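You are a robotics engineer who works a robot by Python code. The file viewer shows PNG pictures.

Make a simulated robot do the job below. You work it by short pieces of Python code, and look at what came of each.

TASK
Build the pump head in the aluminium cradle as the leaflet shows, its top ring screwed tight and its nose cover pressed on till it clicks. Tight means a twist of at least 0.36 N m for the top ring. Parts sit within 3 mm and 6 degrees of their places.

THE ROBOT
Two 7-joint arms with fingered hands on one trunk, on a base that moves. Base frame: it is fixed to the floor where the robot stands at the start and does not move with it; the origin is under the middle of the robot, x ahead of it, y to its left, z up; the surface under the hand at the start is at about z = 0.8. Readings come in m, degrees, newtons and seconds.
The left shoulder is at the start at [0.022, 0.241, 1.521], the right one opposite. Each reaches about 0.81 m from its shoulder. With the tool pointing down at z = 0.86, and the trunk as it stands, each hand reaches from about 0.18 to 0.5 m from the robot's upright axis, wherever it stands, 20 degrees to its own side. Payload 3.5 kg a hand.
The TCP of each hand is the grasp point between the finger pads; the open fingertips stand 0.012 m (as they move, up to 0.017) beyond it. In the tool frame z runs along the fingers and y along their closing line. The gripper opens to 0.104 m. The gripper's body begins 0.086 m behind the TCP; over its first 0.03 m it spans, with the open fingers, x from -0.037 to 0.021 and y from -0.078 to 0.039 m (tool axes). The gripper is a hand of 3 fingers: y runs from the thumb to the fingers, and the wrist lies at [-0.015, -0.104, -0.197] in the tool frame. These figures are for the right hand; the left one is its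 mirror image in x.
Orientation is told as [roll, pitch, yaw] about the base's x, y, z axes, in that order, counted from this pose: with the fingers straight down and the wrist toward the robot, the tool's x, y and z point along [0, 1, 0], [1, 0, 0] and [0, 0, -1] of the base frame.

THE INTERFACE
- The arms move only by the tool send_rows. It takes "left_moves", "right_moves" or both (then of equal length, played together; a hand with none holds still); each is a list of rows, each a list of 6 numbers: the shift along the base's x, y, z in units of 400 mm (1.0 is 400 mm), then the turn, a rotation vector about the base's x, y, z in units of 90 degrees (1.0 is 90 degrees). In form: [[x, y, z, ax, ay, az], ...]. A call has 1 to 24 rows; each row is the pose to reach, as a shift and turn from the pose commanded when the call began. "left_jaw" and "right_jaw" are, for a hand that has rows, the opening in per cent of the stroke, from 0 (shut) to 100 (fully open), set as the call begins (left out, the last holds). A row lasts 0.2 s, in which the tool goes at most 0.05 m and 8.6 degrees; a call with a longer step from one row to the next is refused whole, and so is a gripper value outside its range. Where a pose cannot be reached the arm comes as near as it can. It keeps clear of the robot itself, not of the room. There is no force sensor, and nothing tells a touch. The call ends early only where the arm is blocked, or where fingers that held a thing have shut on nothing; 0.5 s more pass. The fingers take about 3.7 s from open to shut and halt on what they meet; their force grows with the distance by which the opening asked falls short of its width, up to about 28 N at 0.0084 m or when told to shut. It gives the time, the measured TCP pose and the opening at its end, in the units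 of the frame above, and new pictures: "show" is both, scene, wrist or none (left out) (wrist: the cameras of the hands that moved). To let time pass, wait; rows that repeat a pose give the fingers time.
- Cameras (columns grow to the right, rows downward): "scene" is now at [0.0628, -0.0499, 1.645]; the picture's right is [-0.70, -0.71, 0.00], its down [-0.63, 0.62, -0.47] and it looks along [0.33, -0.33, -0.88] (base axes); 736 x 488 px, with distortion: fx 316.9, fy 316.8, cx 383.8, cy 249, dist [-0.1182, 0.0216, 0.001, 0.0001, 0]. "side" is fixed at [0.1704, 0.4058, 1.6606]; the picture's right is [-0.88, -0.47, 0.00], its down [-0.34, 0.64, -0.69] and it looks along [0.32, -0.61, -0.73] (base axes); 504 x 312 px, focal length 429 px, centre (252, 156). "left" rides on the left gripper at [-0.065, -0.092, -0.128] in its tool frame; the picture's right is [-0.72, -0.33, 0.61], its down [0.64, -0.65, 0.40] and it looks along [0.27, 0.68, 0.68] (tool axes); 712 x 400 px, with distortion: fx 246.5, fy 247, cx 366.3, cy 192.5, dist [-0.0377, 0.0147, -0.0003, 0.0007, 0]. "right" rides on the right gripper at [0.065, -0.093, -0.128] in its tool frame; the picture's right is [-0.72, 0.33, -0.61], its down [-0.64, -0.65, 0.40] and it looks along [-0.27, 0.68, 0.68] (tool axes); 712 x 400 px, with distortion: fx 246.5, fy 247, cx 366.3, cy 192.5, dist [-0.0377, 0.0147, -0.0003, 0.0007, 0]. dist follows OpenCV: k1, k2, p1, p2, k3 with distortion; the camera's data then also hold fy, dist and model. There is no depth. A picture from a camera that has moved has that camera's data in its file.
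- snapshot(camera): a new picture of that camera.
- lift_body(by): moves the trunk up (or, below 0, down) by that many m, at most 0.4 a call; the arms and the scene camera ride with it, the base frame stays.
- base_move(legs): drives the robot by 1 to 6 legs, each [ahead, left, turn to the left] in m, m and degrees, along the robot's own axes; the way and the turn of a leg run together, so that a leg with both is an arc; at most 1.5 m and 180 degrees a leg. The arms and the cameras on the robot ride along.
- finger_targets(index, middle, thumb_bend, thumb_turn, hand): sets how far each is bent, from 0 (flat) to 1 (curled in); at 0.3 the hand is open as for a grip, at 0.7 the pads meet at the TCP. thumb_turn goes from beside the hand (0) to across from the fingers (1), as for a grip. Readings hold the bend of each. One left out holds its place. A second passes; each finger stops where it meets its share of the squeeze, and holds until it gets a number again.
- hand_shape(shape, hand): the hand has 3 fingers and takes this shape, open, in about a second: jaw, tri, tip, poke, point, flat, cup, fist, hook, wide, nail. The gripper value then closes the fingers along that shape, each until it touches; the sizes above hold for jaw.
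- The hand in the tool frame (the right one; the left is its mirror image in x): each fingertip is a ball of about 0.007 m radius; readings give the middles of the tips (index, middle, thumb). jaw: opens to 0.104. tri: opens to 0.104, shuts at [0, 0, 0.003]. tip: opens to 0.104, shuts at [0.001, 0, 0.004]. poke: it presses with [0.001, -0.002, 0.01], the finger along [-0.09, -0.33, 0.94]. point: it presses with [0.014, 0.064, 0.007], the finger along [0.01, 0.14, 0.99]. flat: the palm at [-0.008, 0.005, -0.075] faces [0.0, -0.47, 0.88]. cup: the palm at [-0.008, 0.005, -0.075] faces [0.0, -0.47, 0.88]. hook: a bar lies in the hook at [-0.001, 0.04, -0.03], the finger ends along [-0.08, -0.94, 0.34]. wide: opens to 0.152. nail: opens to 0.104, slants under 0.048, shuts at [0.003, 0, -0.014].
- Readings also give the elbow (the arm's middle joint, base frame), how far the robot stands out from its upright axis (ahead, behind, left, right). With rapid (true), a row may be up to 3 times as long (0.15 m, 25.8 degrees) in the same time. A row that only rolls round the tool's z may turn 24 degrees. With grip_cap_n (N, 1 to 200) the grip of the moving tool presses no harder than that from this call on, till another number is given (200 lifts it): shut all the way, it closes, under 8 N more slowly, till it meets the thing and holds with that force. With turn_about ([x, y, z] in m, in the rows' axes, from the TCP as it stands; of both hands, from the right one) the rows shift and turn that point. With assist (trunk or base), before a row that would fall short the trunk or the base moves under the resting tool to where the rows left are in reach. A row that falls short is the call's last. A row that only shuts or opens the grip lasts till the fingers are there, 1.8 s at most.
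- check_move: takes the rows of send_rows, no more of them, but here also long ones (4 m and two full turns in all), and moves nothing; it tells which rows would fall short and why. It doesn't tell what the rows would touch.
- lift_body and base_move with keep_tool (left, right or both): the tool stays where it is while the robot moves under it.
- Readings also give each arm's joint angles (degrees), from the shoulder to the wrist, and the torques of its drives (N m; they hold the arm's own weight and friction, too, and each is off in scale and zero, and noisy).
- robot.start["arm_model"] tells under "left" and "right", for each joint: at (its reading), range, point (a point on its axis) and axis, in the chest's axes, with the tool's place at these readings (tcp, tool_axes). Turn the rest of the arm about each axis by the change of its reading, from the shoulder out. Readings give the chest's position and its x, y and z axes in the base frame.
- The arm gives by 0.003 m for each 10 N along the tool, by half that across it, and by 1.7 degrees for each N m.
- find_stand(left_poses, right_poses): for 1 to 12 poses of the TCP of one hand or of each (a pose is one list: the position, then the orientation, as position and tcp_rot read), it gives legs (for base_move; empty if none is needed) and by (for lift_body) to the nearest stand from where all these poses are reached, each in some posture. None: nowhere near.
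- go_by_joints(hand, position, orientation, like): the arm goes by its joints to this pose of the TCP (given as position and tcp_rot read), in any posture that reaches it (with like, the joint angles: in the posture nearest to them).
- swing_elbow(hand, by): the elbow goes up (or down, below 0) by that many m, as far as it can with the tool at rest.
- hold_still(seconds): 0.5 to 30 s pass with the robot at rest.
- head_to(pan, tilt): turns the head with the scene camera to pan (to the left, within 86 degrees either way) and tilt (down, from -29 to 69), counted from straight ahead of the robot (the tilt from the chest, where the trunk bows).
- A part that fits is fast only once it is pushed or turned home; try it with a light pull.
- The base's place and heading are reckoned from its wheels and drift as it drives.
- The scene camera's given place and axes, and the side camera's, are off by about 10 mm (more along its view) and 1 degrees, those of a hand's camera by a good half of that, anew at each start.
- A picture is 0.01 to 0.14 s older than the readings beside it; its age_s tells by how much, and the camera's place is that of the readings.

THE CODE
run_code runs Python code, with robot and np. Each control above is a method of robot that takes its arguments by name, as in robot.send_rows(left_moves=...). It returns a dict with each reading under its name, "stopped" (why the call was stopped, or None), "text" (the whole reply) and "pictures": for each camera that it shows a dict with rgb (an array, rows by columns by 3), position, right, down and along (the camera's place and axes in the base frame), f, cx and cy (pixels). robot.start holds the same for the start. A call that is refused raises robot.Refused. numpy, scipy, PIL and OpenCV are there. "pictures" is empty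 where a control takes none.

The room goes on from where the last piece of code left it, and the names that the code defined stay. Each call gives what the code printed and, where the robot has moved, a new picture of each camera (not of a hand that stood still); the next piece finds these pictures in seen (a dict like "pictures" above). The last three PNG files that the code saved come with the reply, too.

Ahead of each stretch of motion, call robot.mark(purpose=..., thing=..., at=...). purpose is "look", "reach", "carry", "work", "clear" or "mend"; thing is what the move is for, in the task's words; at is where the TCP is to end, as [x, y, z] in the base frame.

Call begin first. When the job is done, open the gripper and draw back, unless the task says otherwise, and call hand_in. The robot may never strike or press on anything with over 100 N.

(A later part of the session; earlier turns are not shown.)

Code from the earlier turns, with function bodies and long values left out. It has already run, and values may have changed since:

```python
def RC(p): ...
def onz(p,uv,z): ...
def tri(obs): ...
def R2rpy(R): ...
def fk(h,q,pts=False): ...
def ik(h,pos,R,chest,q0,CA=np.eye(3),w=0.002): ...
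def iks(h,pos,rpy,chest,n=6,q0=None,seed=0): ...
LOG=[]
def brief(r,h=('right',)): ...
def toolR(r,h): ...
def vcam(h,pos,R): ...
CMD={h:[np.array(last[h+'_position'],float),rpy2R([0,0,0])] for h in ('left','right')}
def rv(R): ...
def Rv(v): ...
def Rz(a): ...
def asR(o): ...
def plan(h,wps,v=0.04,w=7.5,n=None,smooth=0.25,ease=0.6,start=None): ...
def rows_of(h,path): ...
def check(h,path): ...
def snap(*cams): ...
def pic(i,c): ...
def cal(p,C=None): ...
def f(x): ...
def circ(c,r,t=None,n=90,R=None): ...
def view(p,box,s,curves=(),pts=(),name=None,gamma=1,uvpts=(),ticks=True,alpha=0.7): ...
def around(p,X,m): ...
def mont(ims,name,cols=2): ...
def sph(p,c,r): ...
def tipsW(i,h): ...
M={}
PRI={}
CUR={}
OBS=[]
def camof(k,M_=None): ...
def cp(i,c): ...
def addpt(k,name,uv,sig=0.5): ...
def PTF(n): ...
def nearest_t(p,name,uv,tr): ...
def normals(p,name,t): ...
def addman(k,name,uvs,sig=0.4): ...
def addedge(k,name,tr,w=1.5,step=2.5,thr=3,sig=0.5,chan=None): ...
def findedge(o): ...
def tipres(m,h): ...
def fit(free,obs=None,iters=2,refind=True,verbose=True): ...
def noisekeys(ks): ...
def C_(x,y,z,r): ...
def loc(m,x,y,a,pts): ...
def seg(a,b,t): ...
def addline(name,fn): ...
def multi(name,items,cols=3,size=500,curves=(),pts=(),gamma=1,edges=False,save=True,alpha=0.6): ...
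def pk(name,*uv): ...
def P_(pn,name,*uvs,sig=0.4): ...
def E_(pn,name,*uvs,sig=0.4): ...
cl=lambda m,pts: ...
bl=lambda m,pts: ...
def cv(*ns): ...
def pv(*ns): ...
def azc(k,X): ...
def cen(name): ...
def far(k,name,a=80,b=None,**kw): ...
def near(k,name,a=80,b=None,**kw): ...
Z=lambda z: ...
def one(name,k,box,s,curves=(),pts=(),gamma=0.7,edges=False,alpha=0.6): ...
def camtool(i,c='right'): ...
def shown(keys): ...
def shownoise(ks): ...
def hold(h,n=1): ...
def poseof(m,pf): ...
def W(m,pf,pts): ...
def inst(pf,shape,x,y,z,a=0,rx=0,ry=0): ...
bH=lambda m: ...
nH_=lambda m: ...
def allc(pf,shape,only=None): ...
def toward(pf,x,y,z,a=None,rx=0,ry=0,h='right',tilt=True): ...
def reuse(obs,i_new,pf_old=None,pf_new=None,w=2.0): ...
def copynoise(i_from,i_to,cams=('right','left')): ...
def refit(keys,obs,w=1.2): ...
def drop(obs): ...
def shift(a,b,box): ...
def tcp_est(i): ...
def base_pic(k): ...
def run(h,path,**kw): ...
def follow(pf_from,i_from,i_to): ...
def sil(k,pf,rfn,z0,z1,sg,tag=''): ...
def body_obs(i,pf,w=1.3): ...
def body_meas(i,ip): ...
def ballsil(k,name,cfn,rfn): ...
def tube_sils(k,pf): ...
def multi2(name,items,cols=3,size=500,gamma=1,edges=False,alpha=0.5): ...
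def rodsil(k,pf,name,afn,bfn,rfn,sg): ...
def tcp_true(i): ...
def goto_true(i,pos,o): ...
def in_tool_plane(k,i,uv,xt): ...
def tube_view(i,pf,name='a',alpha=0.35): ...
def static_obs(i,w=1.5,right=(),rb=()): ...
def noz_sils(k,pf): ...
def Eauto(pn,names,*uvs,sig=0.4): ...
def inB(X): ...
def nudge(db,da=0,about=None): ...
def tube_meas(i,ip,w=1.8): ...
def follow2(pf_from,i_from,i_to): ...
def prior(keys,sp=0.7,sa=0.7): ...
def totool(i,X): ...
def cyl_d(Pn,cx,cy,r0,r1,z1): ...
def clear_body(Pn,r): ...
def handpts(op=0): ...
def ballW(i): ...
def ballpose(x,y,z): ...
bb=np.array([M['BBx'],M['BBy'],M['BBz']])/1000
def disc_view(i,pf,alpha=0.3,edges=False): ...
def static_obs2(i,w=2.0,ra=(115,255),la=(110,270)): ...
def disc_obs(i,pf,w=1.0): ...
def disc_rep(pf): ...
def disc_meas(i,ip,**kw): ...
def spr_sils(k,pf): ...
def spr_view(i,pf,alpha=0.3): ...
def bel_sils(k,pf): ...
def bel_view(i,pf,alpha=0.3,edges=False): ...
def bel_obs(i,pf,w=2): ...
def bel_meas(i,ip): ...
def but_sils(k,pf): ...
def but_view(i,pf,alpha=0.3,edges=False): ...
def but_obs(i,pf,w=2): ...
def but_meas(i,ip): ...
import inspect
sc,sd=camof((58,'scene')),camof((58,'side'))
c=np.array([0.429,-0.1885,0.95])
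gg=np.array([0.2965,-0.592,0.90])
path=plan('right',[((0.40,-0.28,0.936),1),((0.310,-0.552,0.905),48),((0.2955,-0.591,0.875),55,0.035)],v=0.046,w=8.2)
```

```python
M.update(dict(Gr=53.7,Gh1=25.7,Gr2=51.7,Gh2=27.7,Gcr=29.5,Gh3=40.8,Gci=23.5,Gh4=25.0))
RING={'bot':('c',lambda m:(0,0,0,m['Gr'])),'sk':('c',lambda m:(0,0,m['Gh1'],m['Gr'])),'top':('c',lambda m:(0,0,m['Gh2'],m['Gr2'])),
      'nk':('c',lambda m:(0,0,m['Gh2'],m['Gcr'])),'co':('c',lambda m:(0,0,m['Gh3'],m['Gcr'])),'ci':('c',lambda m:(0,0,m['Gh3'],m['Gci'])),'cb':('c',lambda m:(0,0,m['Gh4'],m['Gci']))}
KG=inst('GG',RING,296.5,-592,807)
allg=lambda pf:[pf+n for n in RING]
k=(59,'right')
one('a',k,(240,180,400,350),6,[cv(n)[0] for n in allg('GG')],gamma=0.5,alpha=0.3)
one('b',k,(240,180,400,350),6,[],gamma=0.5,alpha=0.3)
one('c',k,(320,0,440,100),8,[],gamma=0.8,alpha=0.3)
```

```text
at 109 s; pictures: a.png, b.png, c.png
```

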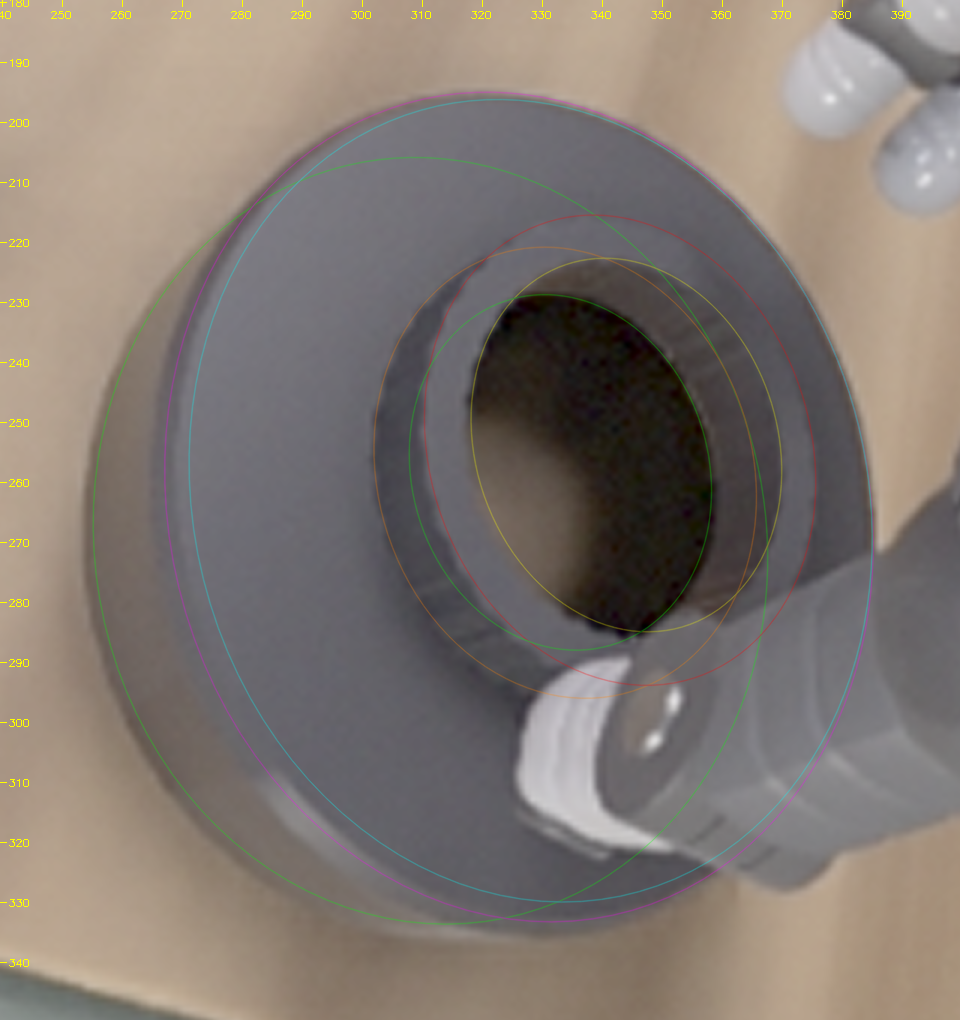

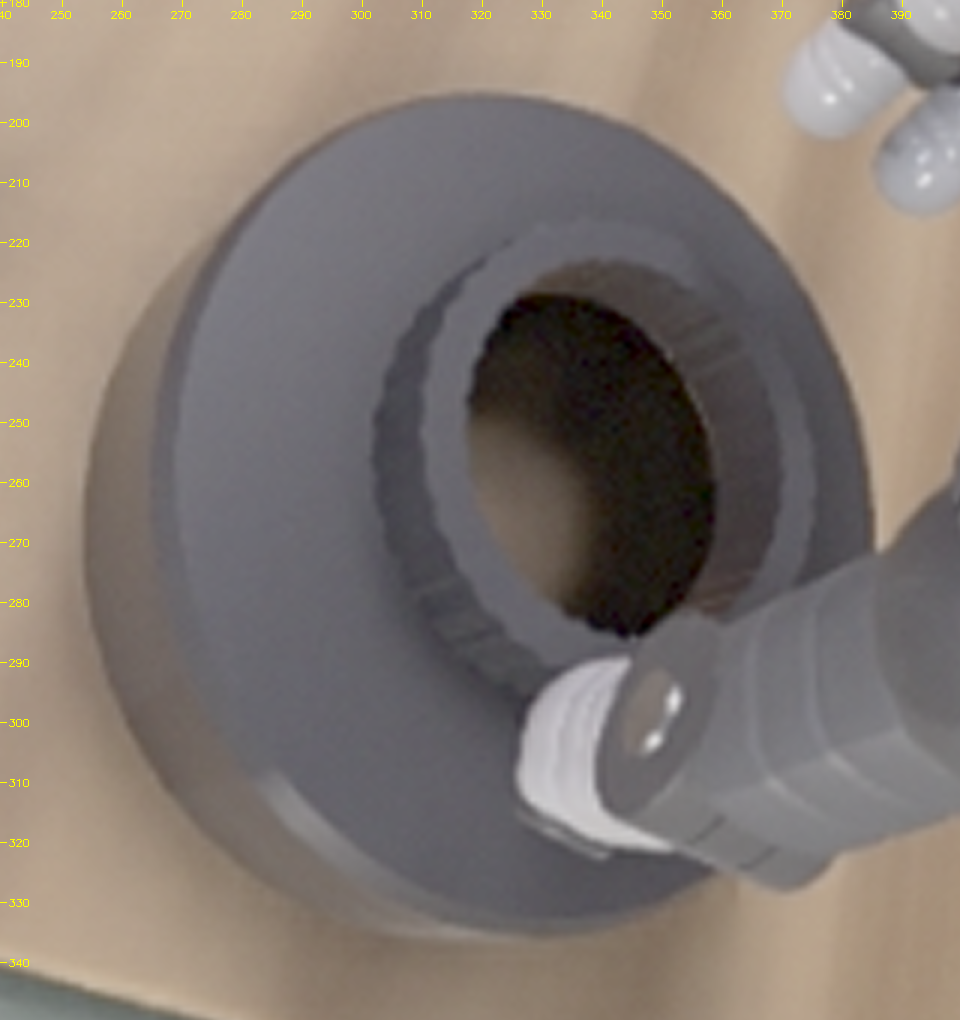

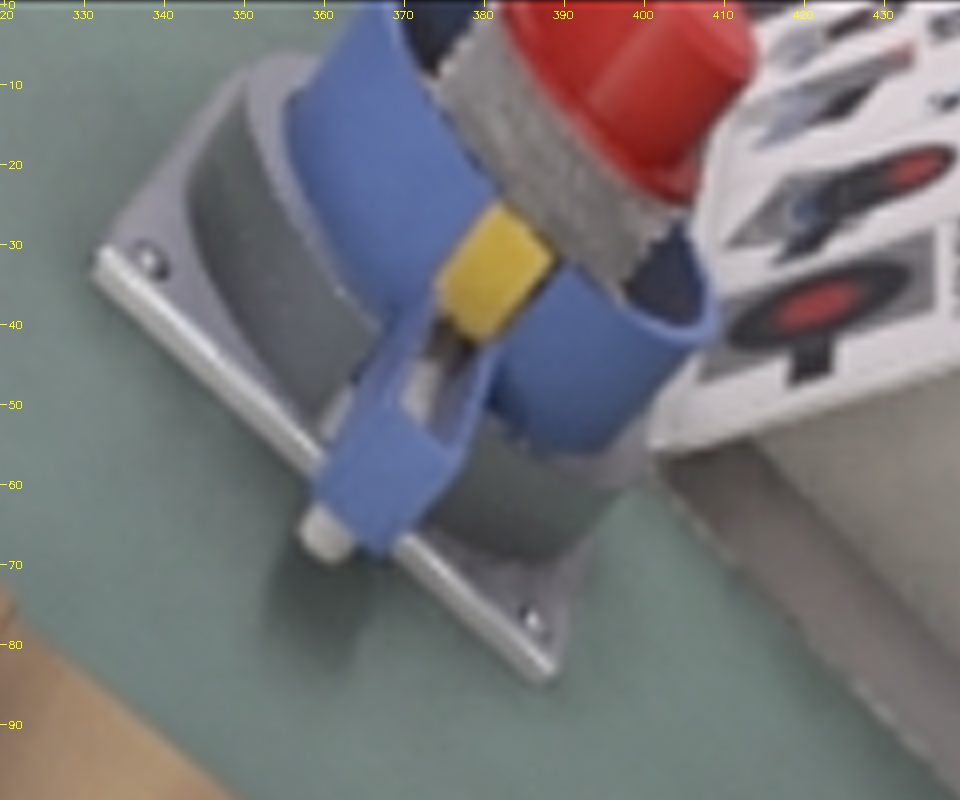

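```python
M.update(dict(Gr=54.6,Gr2=52.6,GGx=296.0,GGy=-592.4))
k=(59,'right'); n0=len(OBS); w=2.0
near(k,'GGbot',65,65,w=w); near(k,'GGsk',35,20,w=1.3); near(k,'GGtop',60,10,w=1.3); far(k,'GGsk',-60,110,w=w); far(k,'GGtop',10,20,w=w)
near(k,'GGnk',60,10,w=w); near(k,'GGco',70,40,w=w); near(k,'GGci',75,80,w=w); far(k,'GGcb',70,100,w=w); far(k,'GGci',30,20,w=1.5)
for j in (21,24):
    kk=(j,'right')
    near(kk,'GGbot',-5,55,w=w); near(kk,'GGsk',10,60,w=1.5); near(kk,'GGnk',20,70,w=w); near(kk,'GGco',30,70,w=w); near(kk,'GGci',50,90,w=w); far(kk,'GGci',90,70,w=w); far(kk,'GGtop',70,10,w=w)
O=OBS[n0:]
NK=noisekeys([k,(21,'right'),(24,'right')])
GS=['Gr','Gh1','Gr2','Gh2','Gcr','Gh3','Gci','Gh4']
PRI['GGz']=(807,0.4)
refit(['GGx','GGy','GGz']+GS+NK,O); fit(['GGx','GGy','GGz']+GS+NK,O); shownoise([k,(21,'right'),(24,'right')])
multi2('a',[(k,(320,265),80,allg('GG'),[]),((24,'right'),(430,325),80,allg('GG'),[])],cols=2,size=880,gamma=0.5,alpha=0.25,edges=True)
OG59=O
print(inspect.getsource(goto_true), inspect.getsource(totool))
```

```text
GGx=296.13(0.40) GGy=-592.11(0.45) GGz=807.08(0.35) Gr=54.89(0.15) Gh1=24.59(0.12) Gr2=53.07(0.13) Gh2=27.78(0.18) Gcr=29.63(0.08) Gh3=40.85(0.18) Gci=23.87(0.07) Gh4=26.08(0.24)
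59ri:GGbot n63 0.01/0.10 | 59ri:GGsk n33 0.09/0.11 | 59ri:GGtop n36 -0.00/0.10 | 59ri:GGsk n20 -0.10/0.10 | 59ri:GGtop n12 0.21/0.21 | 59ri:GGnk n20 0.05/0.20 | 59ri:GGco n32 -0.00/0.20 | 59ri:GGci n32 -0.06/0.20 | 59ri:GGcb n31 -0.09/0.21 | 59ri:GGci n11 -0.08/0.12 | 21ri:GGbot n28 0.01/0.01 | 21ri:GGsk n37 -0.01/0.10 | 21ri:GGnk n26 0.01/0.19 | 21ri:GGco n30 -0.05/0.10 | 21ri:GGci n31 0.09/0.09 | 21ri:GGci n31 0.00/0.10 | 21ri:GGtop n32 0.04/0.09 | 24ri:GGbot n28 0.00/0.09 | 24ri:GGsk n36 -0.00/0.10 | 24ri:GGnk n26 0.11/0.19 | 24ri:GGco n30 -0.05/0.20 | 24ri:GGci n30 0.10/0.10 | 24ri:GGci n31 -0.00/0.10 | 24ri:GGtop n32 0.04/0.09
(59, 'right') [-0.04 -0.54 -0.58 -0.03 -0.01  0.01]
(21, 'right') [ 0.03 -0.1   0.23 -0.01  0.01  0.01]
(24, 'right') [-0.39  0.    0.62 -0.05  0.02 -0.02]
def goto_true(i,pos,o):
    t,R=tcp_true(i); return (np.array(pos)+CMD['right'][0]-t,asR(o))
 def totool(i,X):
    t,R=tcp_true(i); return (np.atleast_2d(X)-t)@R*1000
at 109 s; pictures: a.png
```

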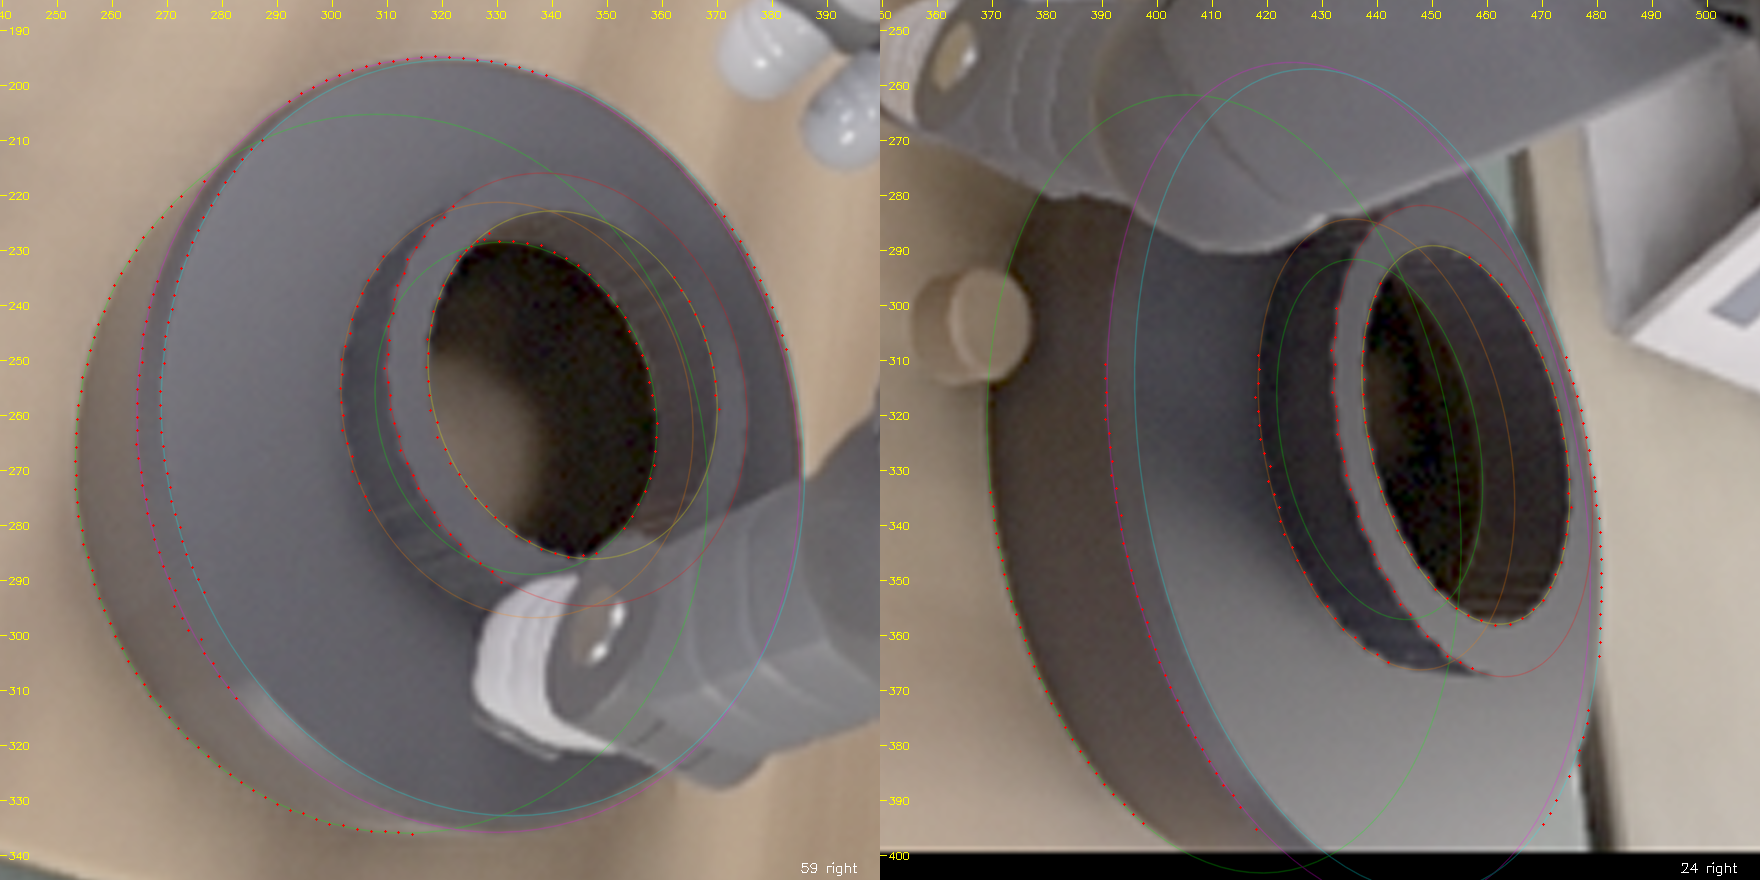

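```python
R55=asR(55)
tgt=np.array([M['GGx'],M['GGy'],848.3])/1000+R55[:,0]*0.002-R55[:,1]*0.0003
t,Rt=tcp_true(59); print(t-CMD['right'][0])
e=t-CMD['right'][0]
path=plan('right',[(tgt-e*np.array([0.7,0.7,0.8]),55)],v=0.014)
run('right',path,jaw=46,tag='at ring',show='wrist');
i=len(LOG)-1; k=(i,'right'); NK=copynoise(59,i,cams=('right',))
def ring_obs_r(i,pf,w=2.0):
    k=(i,'right'); n0=len(OBS)
    near(k,pf+'bot',65,65,w=w); near(k,pf+'top',60,10,w=min(w,1.5)); far(k,pf+'sk',-75,110,w=w)
    near(k,pf+'nk',60,10,w=w); near(k,pf+'co',70,10,w=w); near(k,pf+'ci',85,20,w=w); far(k,pf+'cb',50,100,w=w); far(k,pf+'ci',30,70,w=min(w,1.5))
    return OBS[n0:]
O=ring_obs_r(i,'GG',2.5); refit(NK,O); shownoise([k]); print(totool(i,W(M,'GG',[[0,0,M['Gh2']]])))
multi2('a',[(k,(345,255),90,allg('GG'),[])],cols=1,size=900,gamma=0.5,alpha=0.25,edges=True)
```

```text
[0.0012 0.0012 0.0021]
LOG 60 at ring rows 3 cmd [ 0.2935 -0.5921  0.8466] [ 0.  0. 55.] err mm [2.1 1.8 1.4]
t=110.2 stopped=None
 right pos [0.2956, -0.5903, 0.848] rot [-0.2, 0.0, 55.1] w 0.0701 q [70.1, 89.6, -109.9, 64.7, 158.6, -58.0, -116.3]
   tips [[0.0064, 0.0416, 0.0034], [-0.0109, 0.0422, 0.0045], [-0.0005, -0.0415, 0.0035]] bend [0.43, 0.44, 0.43, 0.99]
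   tq [2.87, 9.45, 4.39, -1.15, 0.34, -0.22, -0.14]
 chest [0.0368, 0.0015, 1.2394] base [-0.0013, 0.0015, -0.1]
(60, 'right') [-0.3   0.72 -1.41  0.05 -0.03 -0.01]
[[-1.2107  1.048  13.4368]]
at 110 s; pictures: scene, right, side, a.png
```

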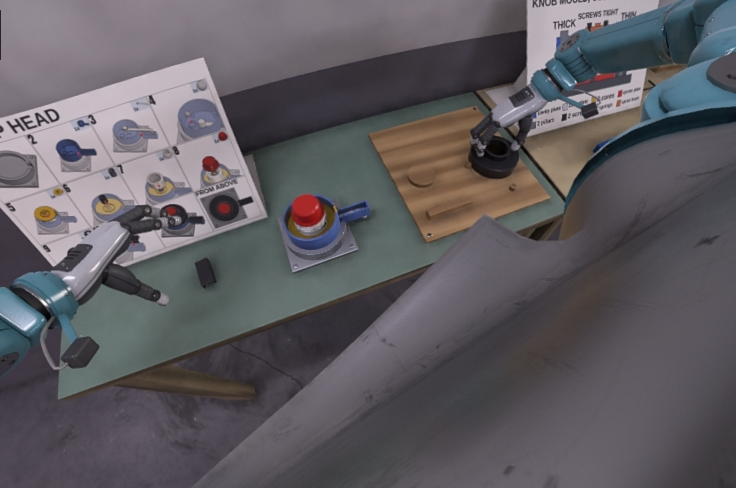

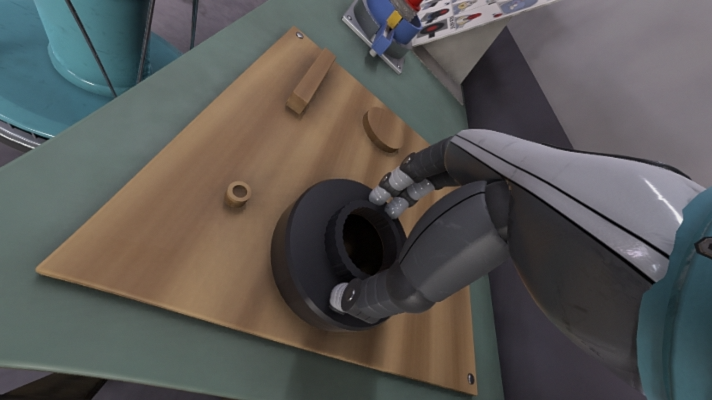

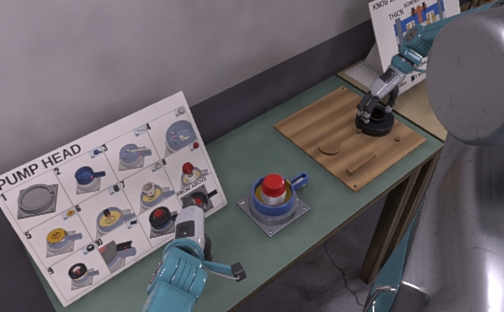

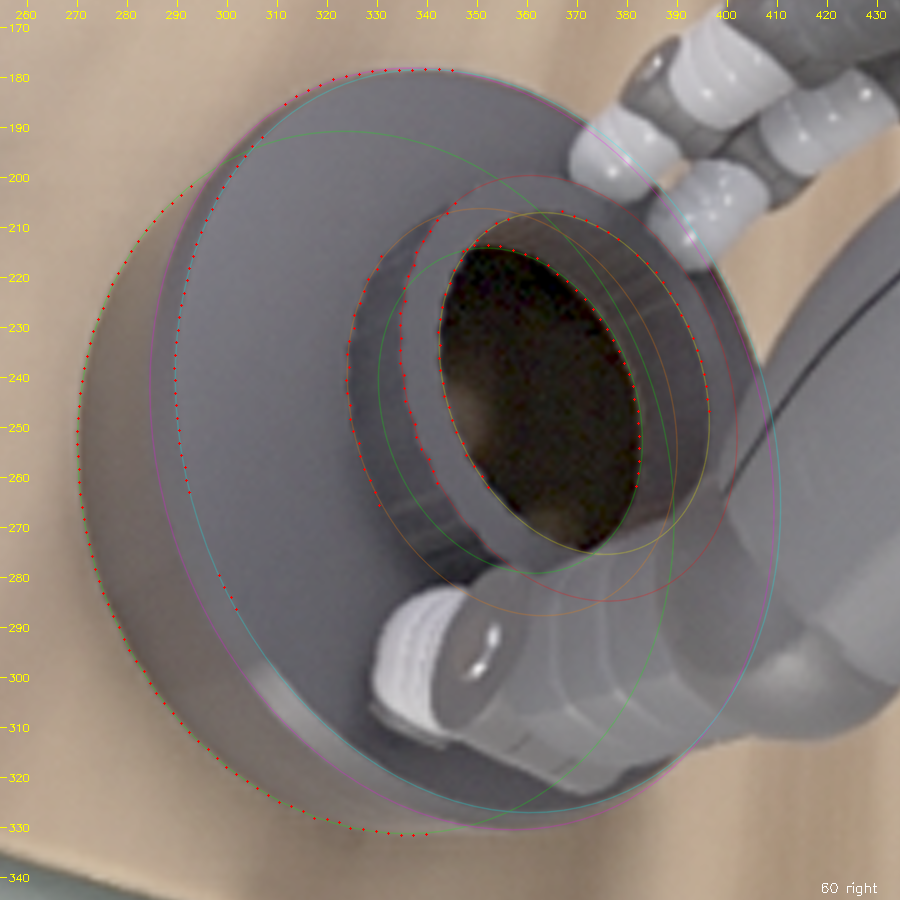

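```python
run('right',hold('right',1),jaw=0,grip_cap_n=16,tag='grip ring',show='wrist');
i=len(LOG)-1; k=(i,'right'); NK=copynoise(60,i,cams=('right',))
pf='G%d'%i; K=inst(pf,RING,M['GGx'],M['GGy'],M['GGz']); KK=[k_ for k_ in K if k_[-1]!='a']
O=ring_obs_r(i,pf,2.5); refit(KK,O); shown(KK); print(totool(i,W(M,pf,[[0,0,M['Gh2']]])))
multi2('a',[(k,(345,255),90,allg(pf),[])],cols=1,size=900,gamma=0.5,alpha=0.25,edges=True)
```

```text
LOG 61 grip ring rows 1 cmd [ 0.2935 -0.5921  0.8466] [ 0.  0. 55.] err mm [2.  1.8 1.4]
t=111.8 stopped=None
 right pos [0.2955, -0.5903, 0.848] rot [-0.2, 0.0, 55.1] w 0.0508 q [70.1, 89.6, -109.9, 64.8, 158.5, -57.9, -116.3]
   tips [[0.0071, 0.0318, 0.0042], [-0.0113, 0.0317, 0.0037], [0.0003, -0.0335, 0.0029]] bend [0.51, 0.51, 0.5, 1.0]
   tq [2.23, 8.48, 4.47, -1.77, 0.55, -0.24, -0.19]
 chest [0.0367, 0.0015, 1.2394] base [-0.0013, 0.0015, -0.1]
G61x=295.7 G61y=-593.4 G61z=807.0 G61rx=-0.1 G61ry=0.2
[[-1.7219 -0.085  13.5693]]
at 112 s; pictures: scene, right, side, a.png
```

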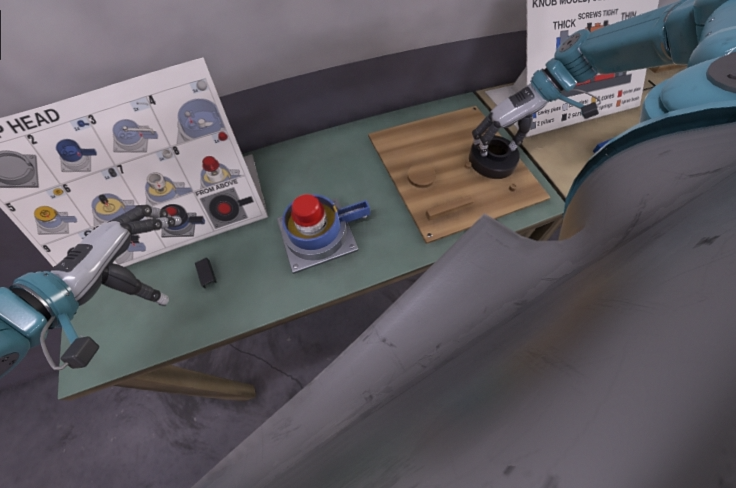

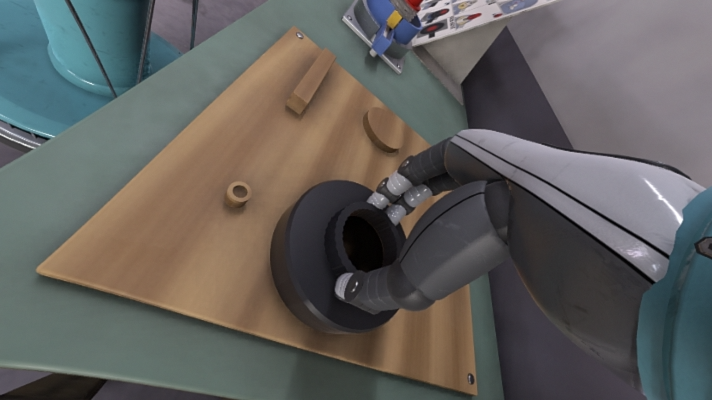

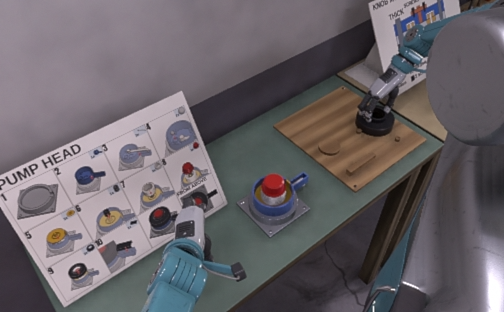

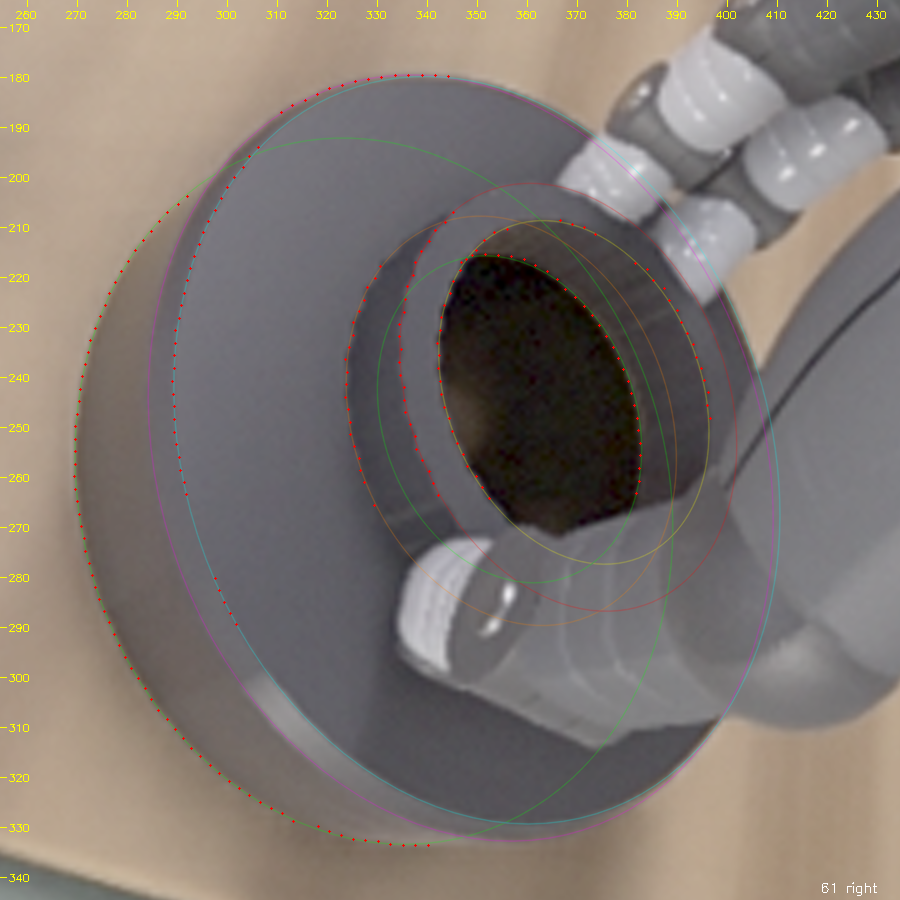

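```python
robot.mark(purpose='carry',thing='top ring',at=[0.429,-0.1885,0.895])
p0,_=CMD['right']
run('right',plan('right',[(p0+[0,0.0,0.026],58)],v=0.014),tag='lift ring',show='wrist');
i=len(LOG)-1; k=(i,'right'); NK=copynoise(61,i,cams=('right',))
pf='G%d'%i; K=inst(pf,RING,*follow2('G61',61,i)); KK=[k_ for k_ in K if k_[-1]!='a']
O=ring_obs_r(i,pf,2.5); refit(KK,O); shown(KK); print(totool(i,W(M,pf,[[0,0,M['Gh2']],[0,0,0]])))
multi2('a',[(k,(345,255),90,allg(pf),[])],cols=1,size=900,gamma=0.5,alpha=0.25,edges=True)
```

```text
LOG 62 lift ring rows 3 cmd [ 0.2935 -0.5921  0.8726] [ 0.  0. 58.] err mm [-0.2  0.2  0.2]
t=112.7 stopped=None
 right pos [0.2933, -0.5919, 0.8728] rot [-0.2, 0.1, 58.0] w 0.0503 q [72.4, 92.2, -106.2, 66.7, 151.9, -62.0, -113.1]
   tips [[0.0071, 0.0318, 0.0042], [-0.0114, 0.0306, 0.0044], [-0.0012, -0.0349, 0.0025]] bend [0.51, 0.51, 0.51, 1.0]
   tq [2.68, 8.83, 5.04, -1.22, 0.56, -0.22, -0.16]
 chest [0.0367, 0.0014, 1.2394] base [-0.0013, 0.0015, -0.1]
G62x=293.7 G62y=-595.2 G62z=833.1 G62rx=-0.0 G62ry=-0.0
[[-1.4337 -0.8333 12.9965]
 [-1.3475 -0.8028 40.7806]]
at 113 s; pictures: scene, right, side, a.png
```

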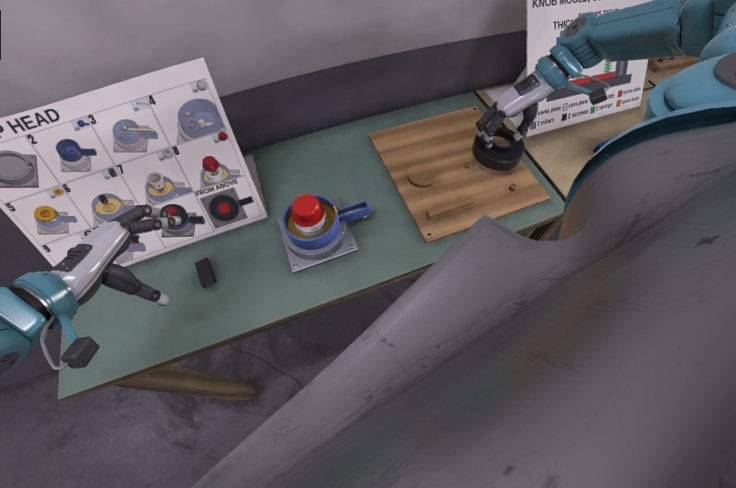

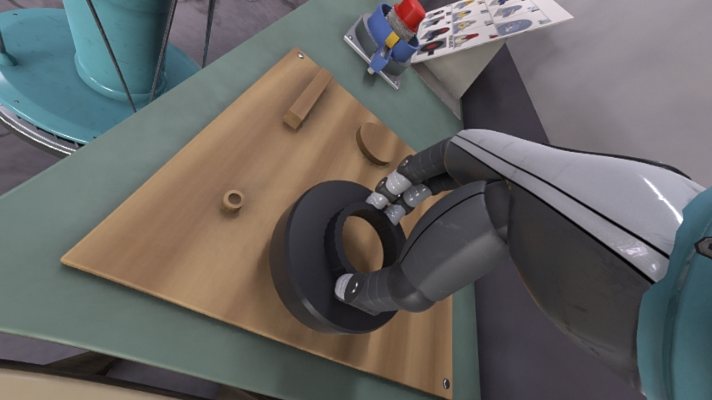

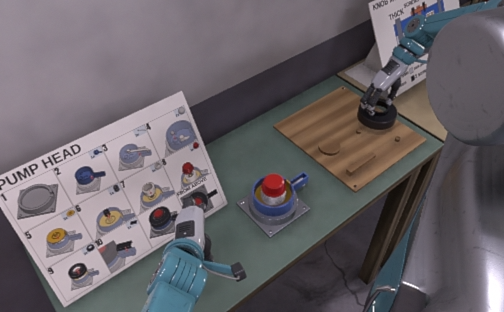

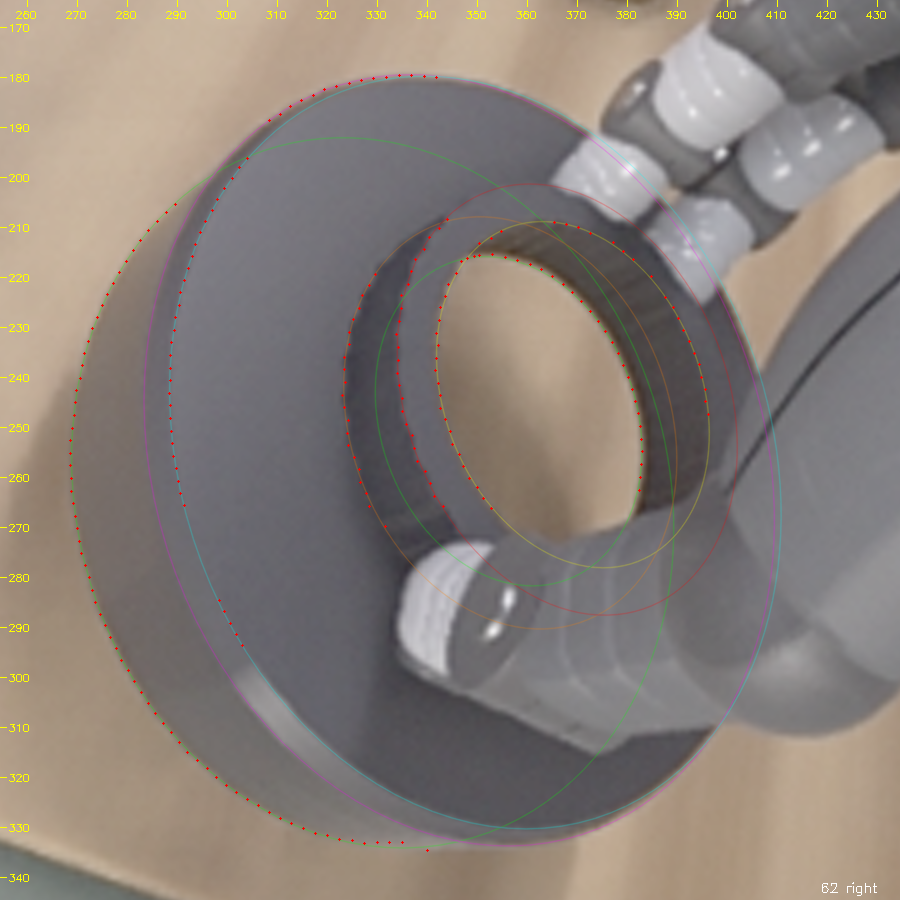

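```python
Y1=165
R1=asR(Y1)
ax=np.array([428.7,-188.1,0])/1000
def tcp_for(yaw,z,off=(-1.5,-0.6),c=None):
    R=asR(yaw); c=ax if c is None else c
    return np.array([c[0],c[1],z])-R[:,0]*off[0]/1000-R[:,1]*off[1]/1000
path=plan('right',[((0.335,-0.47,0.945),88),(tcp_for(Y1,0.962)+[-0.025,-0.075,0],140),(tcp_for(Y1,0.957),Y1-3,0.03),(tcp_for(Y1,0.926),Y1,0.014)],v=0.04,w=8.2)
for p,R in path: print(p.round(4),end='')
check('right',path)
run('right',path,tag='ring above',show='both'); snap('left');
```

```text
[ 0.3001 -0.5726  0.8841][ 0.3111 -0.5402  0.9034][ 0.3222 -0.5077  0.9226][ 0.3331 -0.4754  0.9382][ 0.3438 -0.4433  0.9468][ 0.3543 -0.4115  0.9498][ 0.3648 -0.3796  0.9525][ 0.3753 -0.3477  0.9551][ 0.3858 -0.3159  0.9577][ 0.3962 -0.2843  0.9601][ 0.4061 -0.2544  0.9607][ 0.4154 -0.2264  0.9595][ 0.4232 -0.2028  0.9559][ 0.4272 -0.1909  0.9473][ 0.4277 -0.1894  0.9343][ 0.4277 -0.1894  0.926 ]every row is in reach
right fingertips at the last pose, as now bent (base frame): [[0.396, -0.188, 0.922], [0.401, -0.171, 0.922], [0.462, -0.199, 0.923]]
LOG 63 ring above rows 16 cmd [ 0.4277 -0.1894  0.926 ] [  0.   0. 165.] err mm [-0.1 -0.9  0.8]
t=116.4 stopped=None
 right pos [0.4276, -0.1903, 0.9268] rot [0.1, 0.1, 164.7] w 0.0493 q [86.5, 32.1, -96.8, 76.8, 116.8, -95.9, -121.1]
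   tips [[0.0071, 0.0318, 0.0042], [-0.0114, 0.0306, 0.0044], [-0.0007, -0.035, 0.0031]] bend [0.51, 0.51, 0.52, 1.0]
   tq [10.65, 1.93, 6.16, 0.63, 0.48, -0.29, -0.17]
 chest [0.0367, 0.0002, 1.2407] base [-0.0013, 0.0015, -0.1]
at 116 s; pictures: scene, right, side
```

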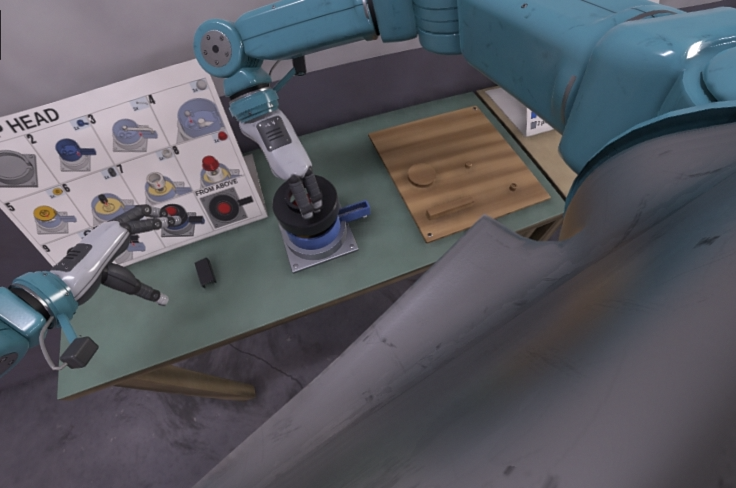

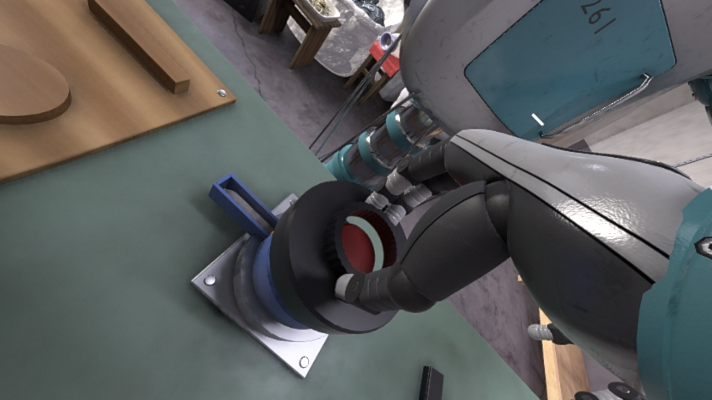

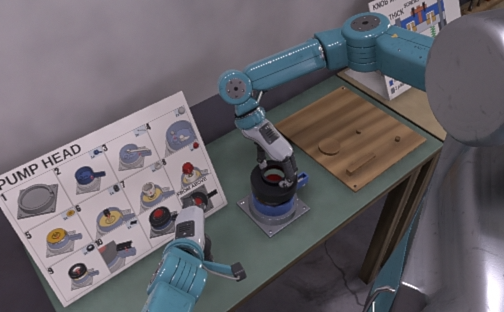

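```python
i=63; kr,kl=(i,'right'),(i,'left')
NK=noisekeys([kr,kl])
pf='G63'; K=inst(pf,RING,*follow2('G62',62,i)); KK=[k_ for k_ in K if k_[-1]!='a']
print([n for n in CUR if n.startswith('BB') or (n[0] in 'cs' and len(n)<6)])
ST=['cout','cin','BBout','BBinn','BBnol','BBnor','BBnil','BBnir','BBnend','R58t0','R58t1']
multi2('a',[(kr,(300,275),115,[pf+'bot',pf+'top',pf+'ci']+ST,['snl','snr','sfl','sfr']),(kl,(515,145),90,[pf+'bot',pf+'top',pf+'ci']+ST,['snl','snr','sfl','sfr'])],cols=2,size=920,gamma=0.6,alpha=0.35)
```

```text
['s1', 's2', 'cin', 'cout', 'cfl', 'cbot', 'sfr', 'snr', 'snl', 'sfl', 'stop', 'sbot', 'sl1', 'sl2', 'BBout', 'BBinn', 'BBbot', 'BBkout', 'BBkin', 'BBein', 'BBeout', 'BBnol', 'BBnor', 'BBnil', 'BBnir', 'BBnend', 'BBnhole', 'BBntf', 'BBntn', 'BBsl1', 'BBsl2', 'BBsilleft1', 'BBsilleft-1']
at 116 s; pictures: a.png
```

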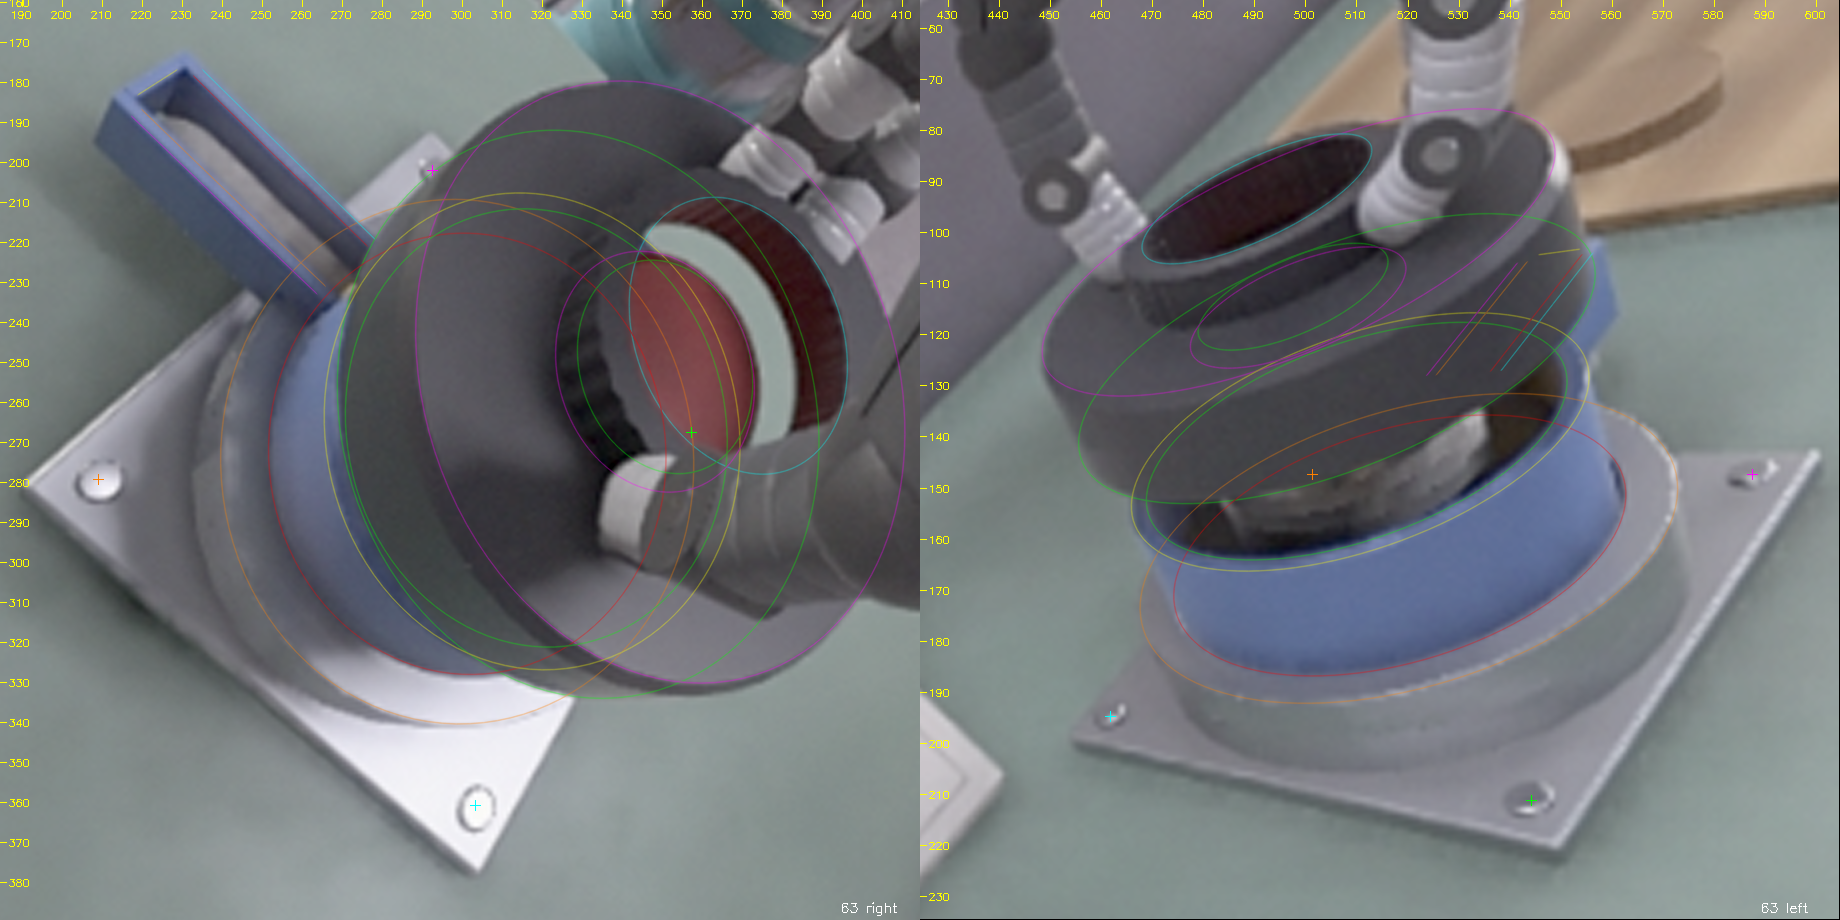

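```python
def stat_l(i,w=2.0,rim=True):
    n0=len(OBS); kl=(i,'left'); a=M['BBa']; z=azc(kl,bb)-a
    near(kl,'cout',100,w=w); near(kl,'cin',80,w=w)
    if rim: addedge(kl,'BBinn',(z+125,z+250),w=w)
    for sg in(1,-1): addedge(kl,sil(kl,'BB',lambda m:m['bro'],18,38 if rim else 25,sg,tag='' if rim else 's'),(0,1),w=w,step=1.5)
    return OBS[n0:]
def ring_obs_l(i,pf,w=2.0):
    k=(i,'left'); n0=len(OBS)
    near(k,pf+'bot',85,85,w=w); near(k,pf+'ci',70,70,w=w); far(k,pf+'ci',70,70,w=1.5); near(k,pf+'nk',50,50,w=w)
    for sg in(1,-1): addedge(k,sil(k,pf,lambda m:m['Gr'],3,20,sg),(0,1),w=w,step=1.5)
    return OBS[n0:]
n0=len(OBS)
stat_l(i)
near(kr,'cin',40,80,w=2); near(kr,'cout',-40,80,w=2)
for n in ('BBnil','BBnir','BBnor','BBnend'): addedge(kr,n,(0.1,0.9),w=1.5)
far(kr,'R58t1',50,60,w=2)
P_('a','sfr',(98,481)); P_('a','sfl',(476,808))
O=OBS[n0:]
refit(NK,O); shownoise([kr,kl])
O2=ring_obs_r(i,pf,2.0)+ring_obs_l(i,pf,2.5)
refit(KK,O2); fit(KK+NK,O+O2); shownoise([kr,kl])
print('ring bot,underside',inB(W(M,pf,[[0,0,0],[0,0,26]])),'button top',inB(W(M,'R58',[[0,0,26.8]]))); print(totool(i,W(M,pf,[[0,0,M['Gh2']],[0,0,0]])))
multi2('a',[(kr,(300,275),115,[pf+'bot',pf+'top',pf+'ci']+ST,['snl','snr','sfl','sfr']),(kl,(515,145),90,[pf+'bot',pf+'top',pf+'ci']+ST,['snl','snr','sfl','sfr'])],cols=2,size=920,gamma=0.6,alpha=0.25,edges=True)
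```

```text
(63, 'right') [-1.01  0.09  1.16 -0.09  0.07  0.01]
(63, 'left') [ 0.28  0.07  0.36  0.02 -0.   -0.03]
G63x=428.37(0.11) G63y=-189.49(0.14) G63z=885.84(0.13) G63rx=-0.74(0.16) G63ry=1.07(0.14)
63le:cout n56 -0.21/0.41 | 63le:cin n44 -0.01/0.11 | 63le:BBinn n35 -0.01/0.19 | 63le:BBsilleft1 n10 -0.01/0.10 | 63le:BBsilleft-1 n8 0.00/0.50 | 63ri:cin n42 -0.00/0.11 | 63ri:cout n18 -0.21/0.31 | 63ri:BBnil n21 0.00/0.10 | 63ri:BBnir n19 0.30/0.30 | 63ri:BBnor n20 -0.30/0.30 | 63ri:BBnend n4 -0.12/0.12 | 63ri:R58t1 n21 -0.12/0.20 | 63ri:G63bot n24 -0.05/0.22 | 63ri:G63top n21 0.55/0.64 | 63ri:G63sk n23 0.01/0.23 | 63ri:G63nk n6 -0.41/0.49 | 63ri:G63co n7 -0.24/0.50 | 63ri:G63ci n9 -0.38/0.49 | 63ri:G63cb n12 0.04/0.25 | 63ri:G63ci n7 0.34/0.56 | 63le:G63bot n21 -0.06/0.30 | 63le:G63ci n13 -0.07/0.47 | 63le:G63ci n13 0.17/0.17 | 63le:G63nk n5 0.63/0.63 | 63le:G63silleft1 n2 0.61/0.61 | 63le:G63silleft-1 n9 -0.35/0.35
(63, 'right') [-1.13 -0.06  1.02 -0.08  0.04  0.04]
(63, 'left') [ 0.05  0.22  0.04  0.02 -0.   -0.  ]
ring bot,underside [[ 1.1774 -0.2396 66.1586]
 [ 0.6829  0.0801 92.1519]] button top [[-0.5861 -0.9223 82.7365]]
[[-2.0233 -1.0909 11.9065]
 [-1.606  -0.6634 39.6843]]
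at 116 s; pictures: a.png
```

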